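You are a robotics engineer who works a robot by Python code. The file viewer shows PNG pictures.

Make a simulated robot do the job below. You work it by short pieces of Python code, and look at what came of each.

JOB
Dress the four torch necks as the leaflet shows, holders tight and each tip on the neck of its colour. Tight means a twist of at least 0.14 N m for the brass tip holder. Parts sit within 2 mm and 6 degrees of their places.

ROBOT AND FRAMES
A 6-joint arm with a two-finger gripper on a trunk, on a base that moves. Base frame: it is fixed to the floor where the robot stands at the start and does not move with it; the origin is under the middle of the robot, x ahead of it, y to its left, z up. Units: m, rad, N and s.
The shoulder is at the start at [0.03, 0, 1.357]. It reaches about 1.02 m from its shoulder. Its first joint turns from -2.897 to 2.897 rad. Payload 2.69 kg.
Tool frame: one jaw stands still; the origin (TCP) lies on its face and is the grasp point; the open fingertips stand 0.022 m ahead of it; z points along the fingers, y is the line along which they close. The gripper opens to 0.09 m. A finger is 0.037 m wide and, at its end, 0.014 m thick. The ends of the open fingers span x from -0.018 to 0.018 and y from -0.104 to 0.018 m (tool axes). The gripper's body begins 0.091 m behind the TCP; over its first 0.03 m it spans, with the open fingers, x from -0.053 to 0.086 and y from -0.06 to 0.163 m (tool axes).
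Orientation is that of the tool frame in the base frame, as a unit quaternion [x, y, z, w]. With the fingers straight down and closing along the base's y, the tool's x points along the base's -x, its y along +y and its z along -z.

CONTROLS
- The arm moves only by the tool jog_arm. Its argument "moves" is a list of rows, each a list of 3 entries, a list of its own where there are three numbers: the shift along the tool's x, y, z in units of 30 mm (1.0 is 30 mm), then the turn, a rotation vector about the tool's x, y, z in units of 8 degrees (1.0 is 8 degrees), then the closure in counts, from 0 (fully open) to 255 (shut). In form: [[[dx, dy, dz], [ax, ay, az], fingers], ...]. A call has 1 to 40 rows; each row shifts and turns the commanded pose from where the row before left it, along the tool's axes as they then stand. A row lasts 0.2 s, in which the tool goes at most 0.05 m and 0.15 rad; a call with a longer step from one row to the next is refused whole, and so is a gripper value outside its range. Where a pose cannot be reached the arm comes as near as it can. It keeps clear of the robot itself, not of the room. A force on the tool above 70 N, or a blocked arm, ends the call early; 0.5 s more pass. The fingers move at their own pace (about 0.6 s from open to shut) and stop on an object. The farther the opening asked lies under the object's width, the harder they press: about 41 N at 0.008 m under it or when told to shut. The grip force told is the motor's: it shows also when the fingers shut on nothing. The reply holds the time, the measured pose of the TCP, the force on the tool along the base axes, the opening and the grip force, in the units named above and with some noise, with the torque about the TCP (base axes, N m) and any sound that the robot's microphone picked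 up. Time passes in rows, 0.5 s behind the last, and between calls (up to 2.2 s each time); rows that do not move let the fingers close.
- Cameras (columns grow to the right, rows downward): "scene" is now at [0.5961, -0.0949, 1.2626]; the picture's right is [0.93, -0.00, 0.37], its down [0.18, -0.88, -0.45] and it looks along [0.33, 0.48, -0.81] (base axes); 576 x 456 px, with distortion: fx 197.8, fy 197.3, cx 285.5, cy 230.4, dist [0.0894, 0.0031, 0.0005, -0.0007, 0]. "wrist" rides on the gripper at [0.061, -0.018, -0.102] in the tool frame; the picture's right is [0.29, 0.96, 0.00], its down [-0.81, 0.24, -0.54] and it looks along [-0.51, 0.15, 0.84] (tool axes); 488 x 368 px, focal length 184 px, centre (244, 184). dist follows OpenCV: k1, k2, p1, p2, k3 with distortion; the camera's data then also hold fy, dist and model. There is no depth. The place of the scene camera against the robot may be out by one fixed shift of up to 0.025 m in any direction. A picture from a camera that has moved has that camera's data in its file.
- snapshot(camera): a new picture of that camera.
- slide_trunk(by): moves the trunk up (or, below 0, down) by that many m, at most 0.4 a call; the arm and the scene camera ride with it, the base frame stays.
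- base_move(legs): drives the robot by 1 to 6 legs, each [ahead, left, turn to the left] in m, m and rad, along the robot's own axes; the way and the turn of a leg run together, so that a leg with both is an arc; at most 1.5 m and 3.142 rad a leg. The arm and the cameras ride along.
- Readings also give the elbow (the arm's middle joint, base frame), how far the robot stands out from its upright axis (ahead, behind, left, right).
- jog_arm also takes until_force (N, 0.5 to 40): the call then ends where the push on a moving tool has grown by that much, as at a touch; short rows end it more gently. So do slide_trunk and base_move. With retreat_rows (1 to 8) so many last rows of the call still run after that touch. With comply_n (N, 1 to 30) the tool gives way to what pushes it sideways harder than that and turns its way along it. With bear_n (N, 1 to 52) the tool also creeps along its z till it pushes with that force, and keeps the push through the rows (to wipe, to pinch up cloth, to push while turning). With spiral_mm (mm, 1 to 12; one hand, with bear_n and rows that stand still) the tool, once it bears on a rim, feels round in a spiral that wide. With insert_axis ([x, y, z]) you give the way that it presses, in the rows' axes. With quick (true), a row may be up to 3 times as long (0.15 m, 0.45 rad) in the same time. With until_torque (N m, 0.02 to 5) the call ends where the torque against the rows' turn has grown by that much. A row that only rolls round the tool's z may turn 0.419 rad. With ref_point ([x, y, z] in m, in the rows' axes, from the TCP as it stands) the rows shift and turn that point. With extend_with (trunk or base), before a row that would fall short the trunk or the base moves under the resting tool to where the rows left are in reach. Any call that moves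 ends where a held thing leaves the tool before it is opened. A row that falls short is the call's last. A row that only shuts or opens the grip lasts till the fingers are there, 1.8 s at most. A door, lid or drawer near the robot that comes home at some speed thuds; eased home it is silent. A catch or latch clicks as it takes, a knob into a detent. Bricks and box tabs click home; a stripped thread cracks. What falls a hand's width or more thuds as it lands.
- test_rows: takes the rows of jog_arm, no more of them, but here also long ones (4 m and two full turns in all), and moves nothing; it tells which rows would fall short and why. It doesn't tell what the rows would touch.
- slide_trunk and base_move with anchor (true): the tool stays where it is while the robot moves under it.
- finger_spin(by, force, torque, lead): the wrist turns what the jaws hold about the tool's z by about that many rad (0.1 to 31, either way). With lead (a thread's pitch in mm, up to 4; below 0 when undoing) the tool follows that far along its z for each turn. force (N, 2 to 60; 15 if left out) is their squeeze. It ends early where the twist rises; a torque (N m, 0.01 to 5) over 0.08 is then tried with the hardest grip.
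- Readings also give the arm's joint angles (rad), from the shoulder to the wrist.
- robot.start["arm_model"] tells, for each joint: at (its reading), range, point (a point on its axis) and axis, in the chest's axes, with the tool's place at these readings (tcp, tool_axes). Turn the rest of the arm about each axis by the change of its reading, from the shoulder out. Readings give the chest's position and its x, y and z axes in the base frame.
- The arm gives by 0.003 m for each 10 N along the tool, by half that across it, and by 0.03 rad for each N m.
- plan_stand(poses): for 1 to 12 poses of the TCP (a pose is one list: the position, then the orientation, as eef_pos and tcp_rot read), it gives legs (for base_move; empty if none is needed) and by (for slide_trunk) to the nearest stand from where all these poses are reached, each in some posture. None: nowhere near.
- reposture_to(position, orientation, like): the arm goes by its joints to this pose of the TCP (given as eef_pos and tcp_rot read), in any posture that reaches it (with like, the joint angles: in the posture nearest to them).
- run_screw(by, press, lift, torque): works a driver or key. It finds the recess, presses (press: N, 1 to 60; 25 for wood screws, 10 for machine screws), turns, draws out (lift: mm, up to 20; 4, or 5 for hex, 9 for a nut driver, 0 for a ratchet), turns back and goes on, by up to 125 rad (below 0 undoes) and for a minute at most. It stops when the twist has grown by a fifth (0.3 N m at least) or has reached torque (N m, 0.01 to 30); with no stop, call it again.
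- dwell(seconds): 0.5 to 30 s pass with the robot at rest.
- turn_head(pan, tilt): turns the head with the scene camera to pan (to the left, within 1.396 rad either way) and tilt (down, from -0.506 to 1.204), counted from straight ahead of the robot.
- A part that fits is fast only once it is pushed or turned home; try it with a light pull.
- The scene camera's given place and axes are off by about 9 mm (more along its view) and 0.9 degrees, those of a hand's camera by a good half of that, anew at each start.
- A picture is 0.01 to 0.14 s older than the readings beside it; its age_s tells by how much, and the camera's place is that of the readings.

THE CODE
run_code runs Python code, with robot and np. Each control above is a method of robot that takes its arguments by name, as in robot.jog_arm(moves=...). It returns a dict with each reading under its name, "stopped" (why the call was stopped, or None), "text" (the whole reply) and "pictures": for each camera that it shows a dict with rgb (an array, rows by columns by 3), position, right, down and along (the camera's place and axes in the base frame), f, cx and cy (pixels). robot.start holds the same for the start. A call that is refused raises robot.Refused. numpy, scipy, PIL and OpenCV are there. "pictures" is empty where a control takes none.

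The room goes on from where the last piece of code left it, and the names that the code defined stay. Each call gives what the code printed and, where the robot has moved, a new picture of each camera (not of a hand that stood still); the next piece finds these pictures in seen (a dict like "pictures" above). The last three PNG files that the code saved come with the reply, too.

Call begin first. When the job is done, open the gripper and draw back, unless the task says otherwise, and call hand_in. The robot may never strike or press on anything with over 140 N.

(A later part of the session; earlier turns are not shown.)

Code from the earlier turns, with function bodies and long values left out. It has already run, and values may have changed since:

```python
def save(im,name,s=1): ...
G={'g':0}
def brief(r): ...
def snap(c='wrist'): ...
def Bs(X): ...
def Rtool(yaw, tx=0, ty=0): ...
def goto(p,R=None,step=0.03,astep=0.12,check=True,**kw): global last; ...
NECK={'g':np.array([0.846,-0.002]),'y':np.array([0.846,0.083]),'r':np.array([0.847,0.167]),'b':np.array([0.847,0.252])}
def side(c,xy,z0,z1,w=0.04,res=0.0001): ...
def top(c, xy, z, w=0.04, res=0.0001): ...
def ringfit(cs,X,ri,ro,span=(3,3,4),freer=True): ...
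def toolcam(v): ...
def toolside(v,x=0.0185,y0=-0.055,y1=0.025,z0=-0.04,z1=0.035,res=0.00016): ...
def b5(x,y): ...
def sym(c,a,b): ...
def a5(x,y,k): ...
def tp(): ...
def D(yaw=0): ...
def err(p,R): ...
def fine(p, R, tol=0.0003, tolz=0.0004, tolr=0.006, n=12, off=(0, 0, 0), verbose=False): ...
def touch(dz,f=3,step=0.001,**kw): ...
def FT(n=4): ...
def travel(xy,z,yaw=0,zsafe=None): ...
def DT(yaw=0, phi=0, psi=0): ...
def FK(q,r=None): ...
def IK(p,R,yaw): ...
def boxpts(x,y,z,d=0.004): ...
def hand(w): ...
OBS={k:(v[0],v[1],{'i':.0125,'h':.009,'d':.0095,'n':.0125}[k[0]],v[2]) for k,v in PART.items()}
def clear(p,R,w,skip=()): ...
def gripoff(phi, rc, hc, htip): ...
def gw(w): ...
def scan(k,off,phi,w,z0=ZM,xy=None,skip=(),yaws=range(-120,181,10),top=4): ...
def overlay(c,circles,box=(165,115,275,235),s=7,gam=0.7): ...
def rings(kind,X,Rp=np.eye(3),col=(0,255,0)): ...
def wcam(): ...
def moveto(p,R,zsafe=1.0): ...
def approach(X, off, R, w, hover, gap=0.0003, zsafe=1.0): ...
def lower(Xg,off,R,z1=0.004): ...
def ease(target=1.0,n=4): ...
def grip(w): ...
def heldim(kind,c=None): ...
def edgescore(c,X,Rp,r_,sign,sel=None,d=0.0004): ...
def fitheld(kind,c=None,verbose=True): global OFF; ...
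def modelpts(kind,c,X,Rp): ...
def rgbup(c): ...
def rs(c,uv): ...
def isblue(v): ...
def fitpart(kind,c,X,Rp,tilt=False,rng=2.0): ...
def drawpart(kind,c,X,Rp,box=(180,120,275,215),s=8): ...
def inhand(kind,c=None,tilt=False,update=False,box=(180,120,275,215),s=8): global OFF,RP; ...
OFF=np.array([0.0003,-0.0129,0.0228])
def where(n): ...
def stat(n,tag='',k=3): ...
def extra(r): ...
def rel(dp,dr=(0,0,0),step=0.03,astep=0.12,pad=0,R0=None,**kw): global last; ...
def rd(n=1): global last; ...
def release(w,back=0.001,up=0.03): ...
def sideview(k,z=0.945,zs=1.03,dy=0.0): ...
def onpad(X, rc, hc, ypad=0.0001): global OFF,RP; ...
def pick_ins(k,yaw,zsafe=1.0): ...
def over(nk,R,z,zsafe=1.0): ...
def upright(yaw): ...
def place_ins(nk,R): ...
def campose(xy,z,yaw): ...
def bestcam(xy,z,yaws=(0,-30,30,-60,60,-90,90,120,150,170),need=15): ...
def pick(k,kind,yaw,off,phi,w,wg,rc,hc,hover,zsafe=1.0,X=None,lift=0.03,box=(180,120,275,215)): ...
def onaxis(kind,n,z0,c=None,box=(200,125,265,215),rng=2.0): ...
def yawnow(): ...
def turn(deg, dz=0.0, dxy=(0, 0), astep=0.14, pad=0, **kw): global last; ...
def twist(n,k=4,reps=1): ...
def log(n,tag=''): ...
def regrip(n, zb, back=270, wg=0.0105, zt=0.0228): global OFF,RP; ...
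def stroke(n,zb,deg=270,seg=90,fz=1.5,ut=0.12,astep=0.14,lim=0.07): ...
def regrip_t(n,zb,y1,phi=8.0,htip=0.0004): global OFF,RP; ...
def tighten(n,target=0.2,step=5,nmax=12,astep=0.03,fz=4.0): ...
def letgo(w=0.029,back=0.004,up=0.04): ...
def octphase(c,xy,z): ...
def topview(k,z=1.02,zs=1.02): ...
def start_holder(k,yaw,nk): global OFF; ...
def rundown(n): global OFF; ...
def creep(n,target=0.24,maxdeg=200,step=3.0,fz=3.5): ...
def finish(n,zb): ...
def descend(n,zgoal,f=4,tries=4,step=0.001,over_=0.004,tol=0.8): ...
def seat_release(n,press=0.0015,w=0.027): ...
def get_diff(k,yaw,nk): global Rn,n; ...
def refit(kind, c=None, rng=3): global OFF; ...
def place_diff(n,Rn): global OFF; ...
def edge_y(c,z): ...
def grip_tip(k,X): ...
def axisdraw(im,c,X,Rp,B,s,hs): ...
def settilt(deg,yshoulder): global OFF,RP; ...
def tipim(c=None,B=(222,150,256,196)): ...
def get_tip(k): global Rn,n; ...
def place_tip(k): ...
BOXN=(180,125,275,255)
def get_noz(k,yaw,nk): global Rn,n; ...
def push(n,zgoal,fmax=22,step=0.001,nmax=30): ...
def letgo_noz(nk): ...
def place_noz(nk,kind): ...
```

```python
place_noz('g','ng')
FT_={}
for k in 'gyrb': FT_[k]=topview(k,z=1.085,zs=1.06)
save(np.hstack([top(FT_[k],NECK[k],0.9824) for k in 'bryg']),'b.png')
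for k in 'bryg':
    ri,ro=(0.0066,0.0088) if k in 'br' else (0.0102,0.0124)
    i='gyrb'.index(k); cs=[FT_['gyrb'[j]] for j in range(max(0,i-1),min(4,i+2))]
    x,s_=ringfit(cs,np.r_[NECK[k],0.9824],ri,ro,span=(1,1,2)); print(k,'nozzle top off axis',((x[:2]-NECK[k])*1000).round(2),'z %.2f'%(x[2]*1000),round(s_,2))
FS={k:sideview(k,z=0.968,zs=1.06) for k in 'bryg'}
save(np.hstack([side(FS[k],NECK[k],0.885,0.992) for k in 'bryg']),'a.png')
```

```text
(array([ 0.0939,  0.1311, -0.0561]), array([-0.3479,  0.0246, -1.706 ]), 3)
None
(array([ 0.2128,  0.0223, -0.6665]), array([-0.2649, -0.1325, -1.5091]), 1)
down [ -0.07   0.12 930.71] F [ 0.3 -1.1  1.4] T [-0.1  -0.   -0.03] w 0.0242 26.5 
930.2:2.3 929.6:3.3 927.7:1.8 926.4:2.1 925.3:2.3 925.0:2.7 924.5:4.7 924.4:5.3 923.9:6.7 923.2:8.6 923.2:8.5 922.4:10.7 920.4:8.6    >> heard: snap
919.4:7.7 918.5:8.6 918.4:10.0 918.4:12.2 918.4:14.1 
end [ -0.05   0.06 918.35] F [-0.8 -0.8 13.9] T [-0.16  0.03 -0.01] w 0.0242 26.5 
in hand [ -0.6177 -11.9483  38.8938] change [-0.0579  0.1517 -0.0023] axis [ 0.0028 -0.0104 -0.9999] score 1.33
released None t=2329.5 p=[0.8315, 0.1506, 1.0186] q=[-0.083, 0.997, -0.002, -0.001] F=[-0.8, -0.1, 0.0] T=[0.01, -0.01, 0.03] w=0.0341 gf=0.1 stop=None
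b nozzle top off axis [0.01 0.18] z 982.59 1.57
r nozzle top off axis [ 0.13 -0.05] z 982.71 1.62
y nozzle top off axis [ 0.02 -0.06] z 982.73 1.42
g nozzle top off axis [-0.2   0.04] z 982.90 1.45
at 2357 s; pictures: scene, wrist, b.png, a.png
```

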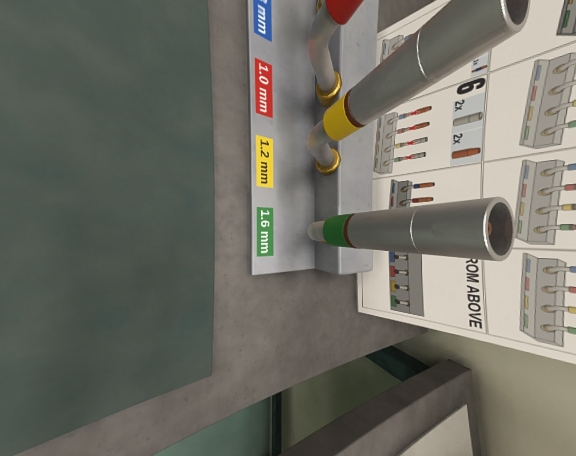

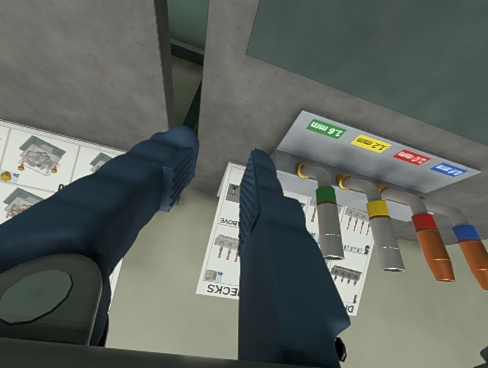

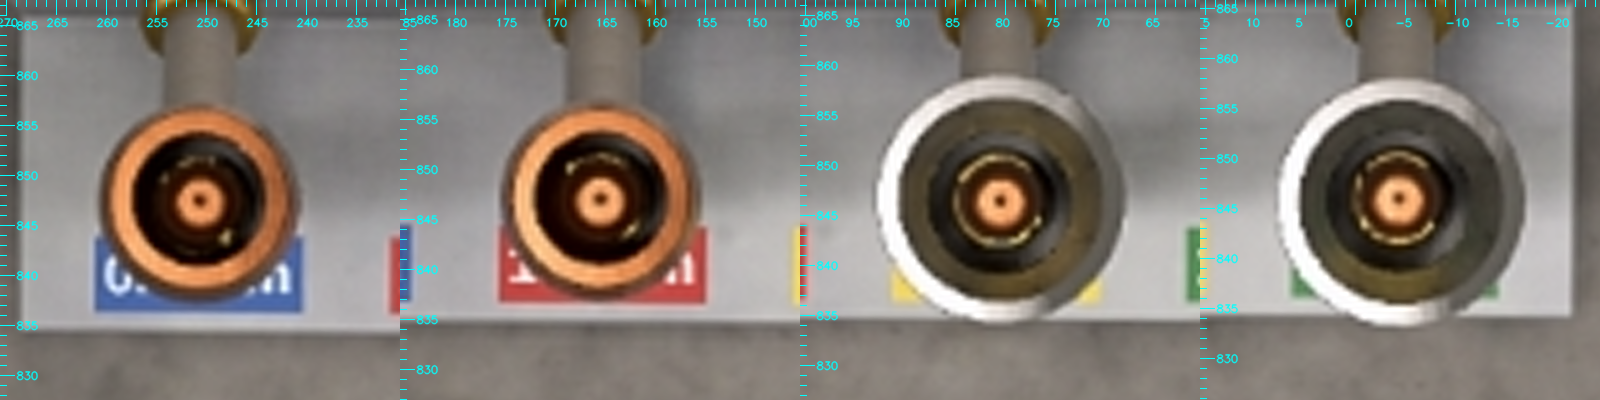

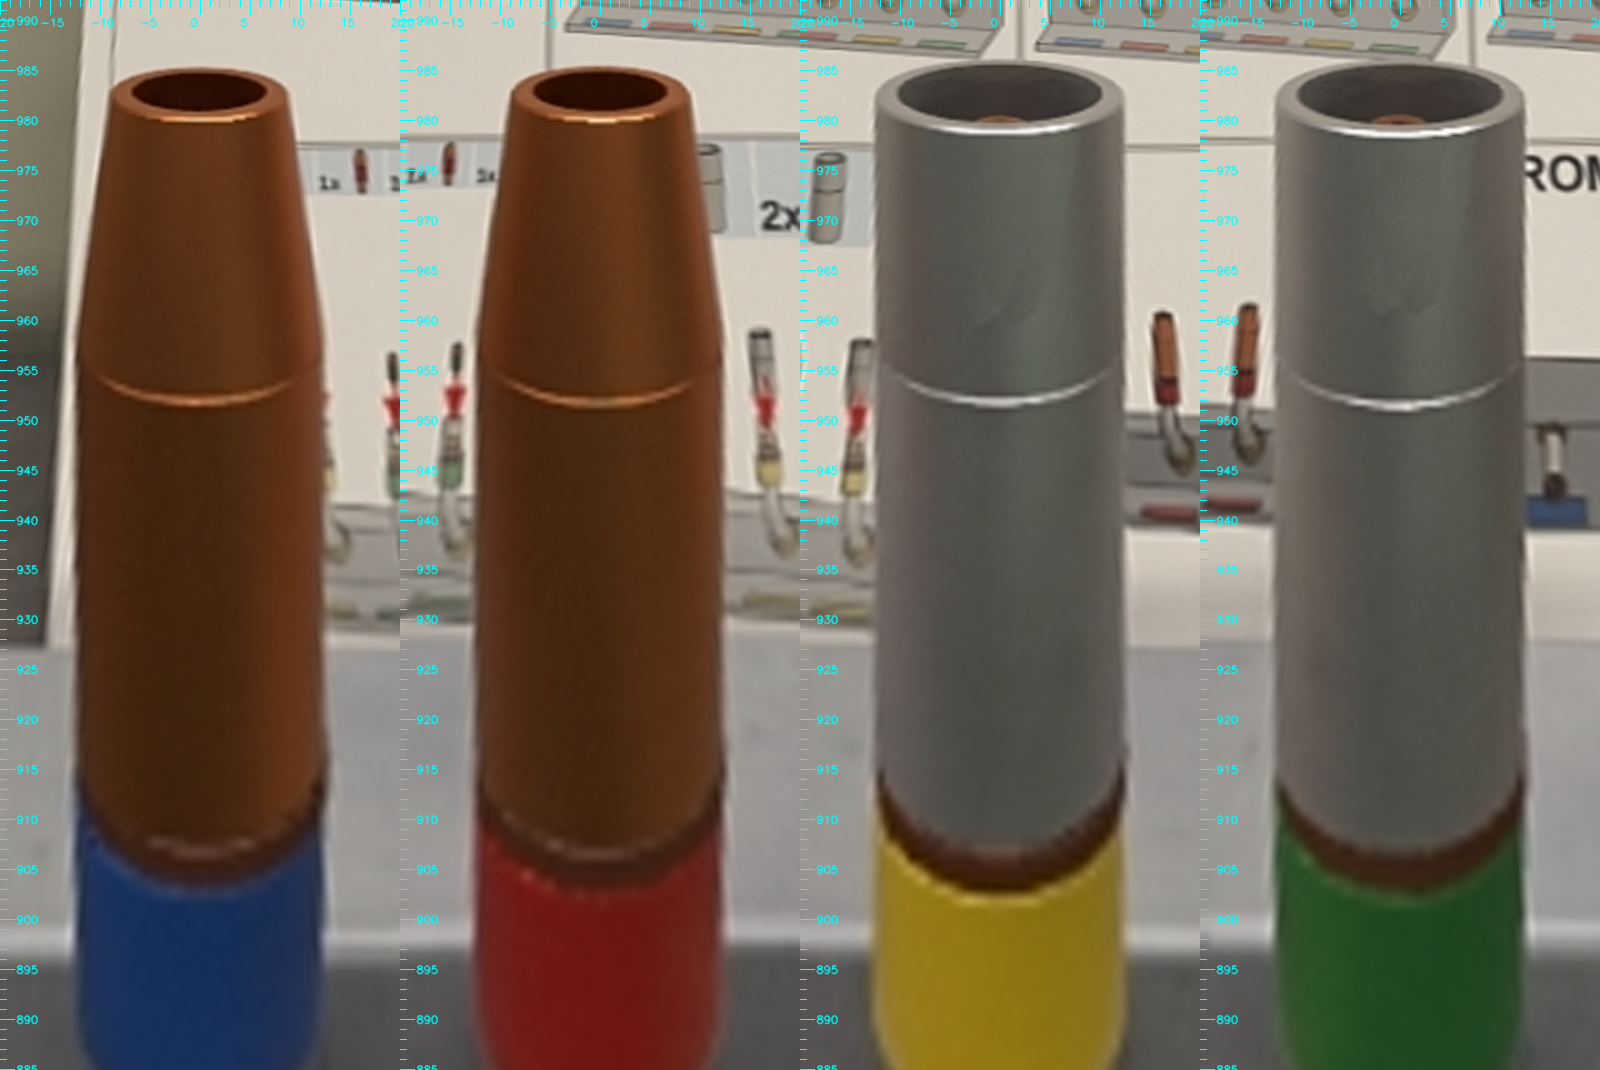

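```python
a,b=tp(); goto(Bs((0.70,a[1],1.06)),step=0.02); goto(Bs((0.64,0.05,1.15)),Rtool(0))
G['g']=0; rd(1); last=robot.dwell(seconds=3); extra(last); print(brief(last))
save(snap('scene')['rgb'],'a.png',2.2)
```

```text
t=2364.2 p=[0.6235, 0.156, 1.1492] q=[-0.08, 0.997, -0.001, -0.002] F=[0.25, -0.06, -0.05] T=[-0.06, 0.0, 0.02] w=0.09 gf=0.0 stop=None
at 2364 s; pictures: scene, wrist, a.png
```

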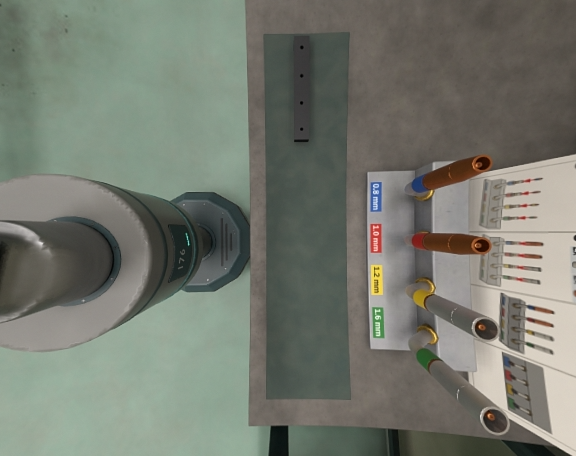

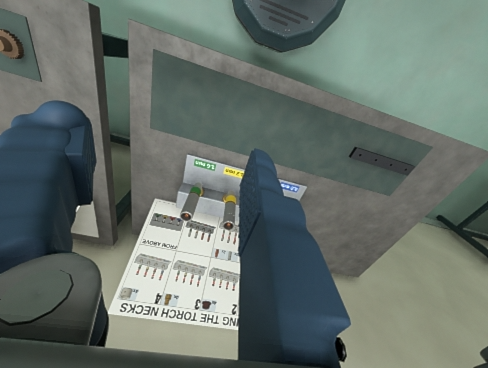

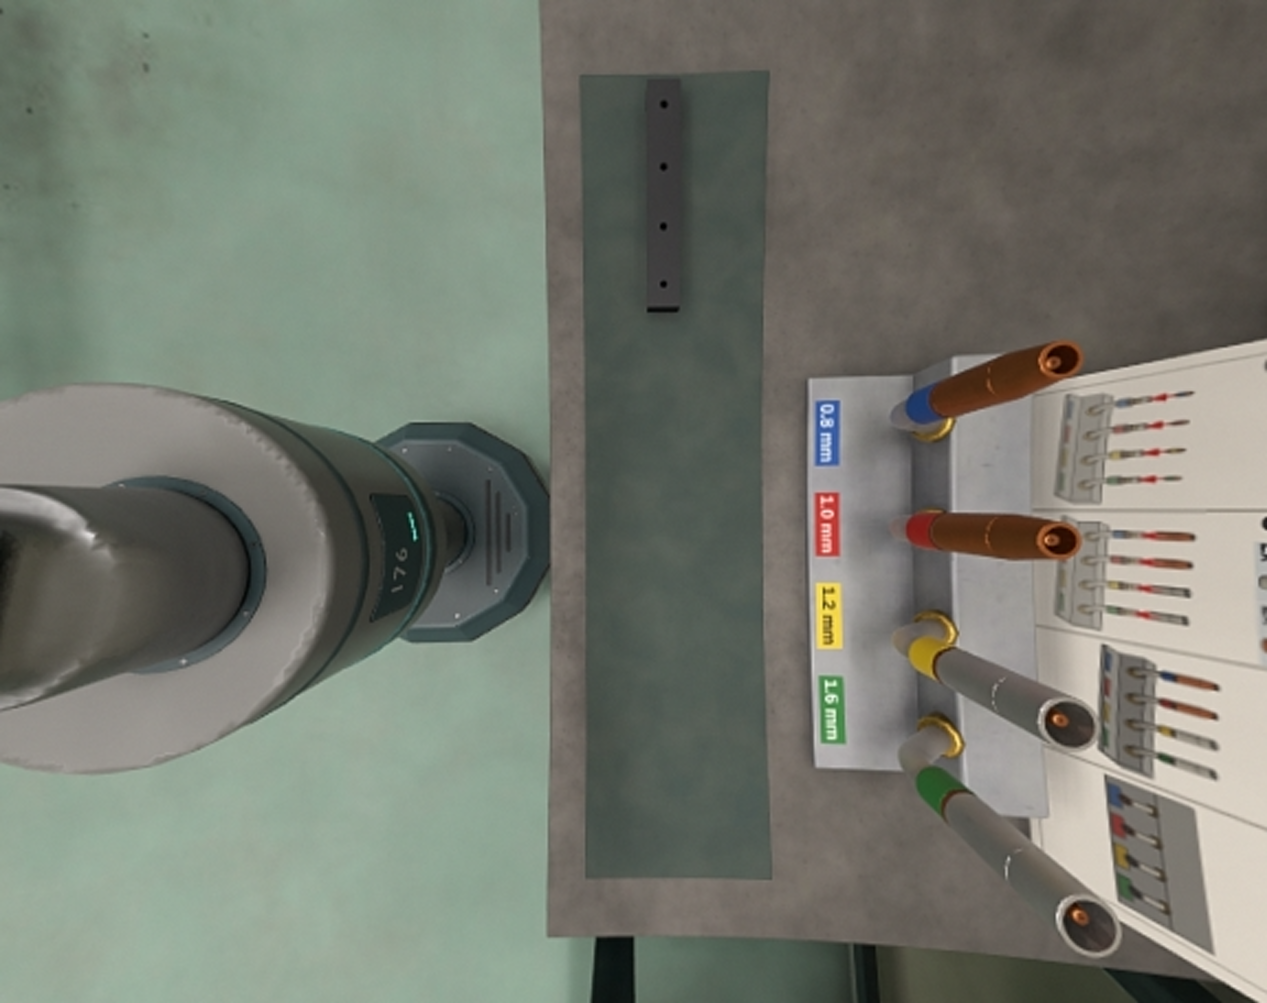

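Request:
hand_in()

```text
Handed in.
```

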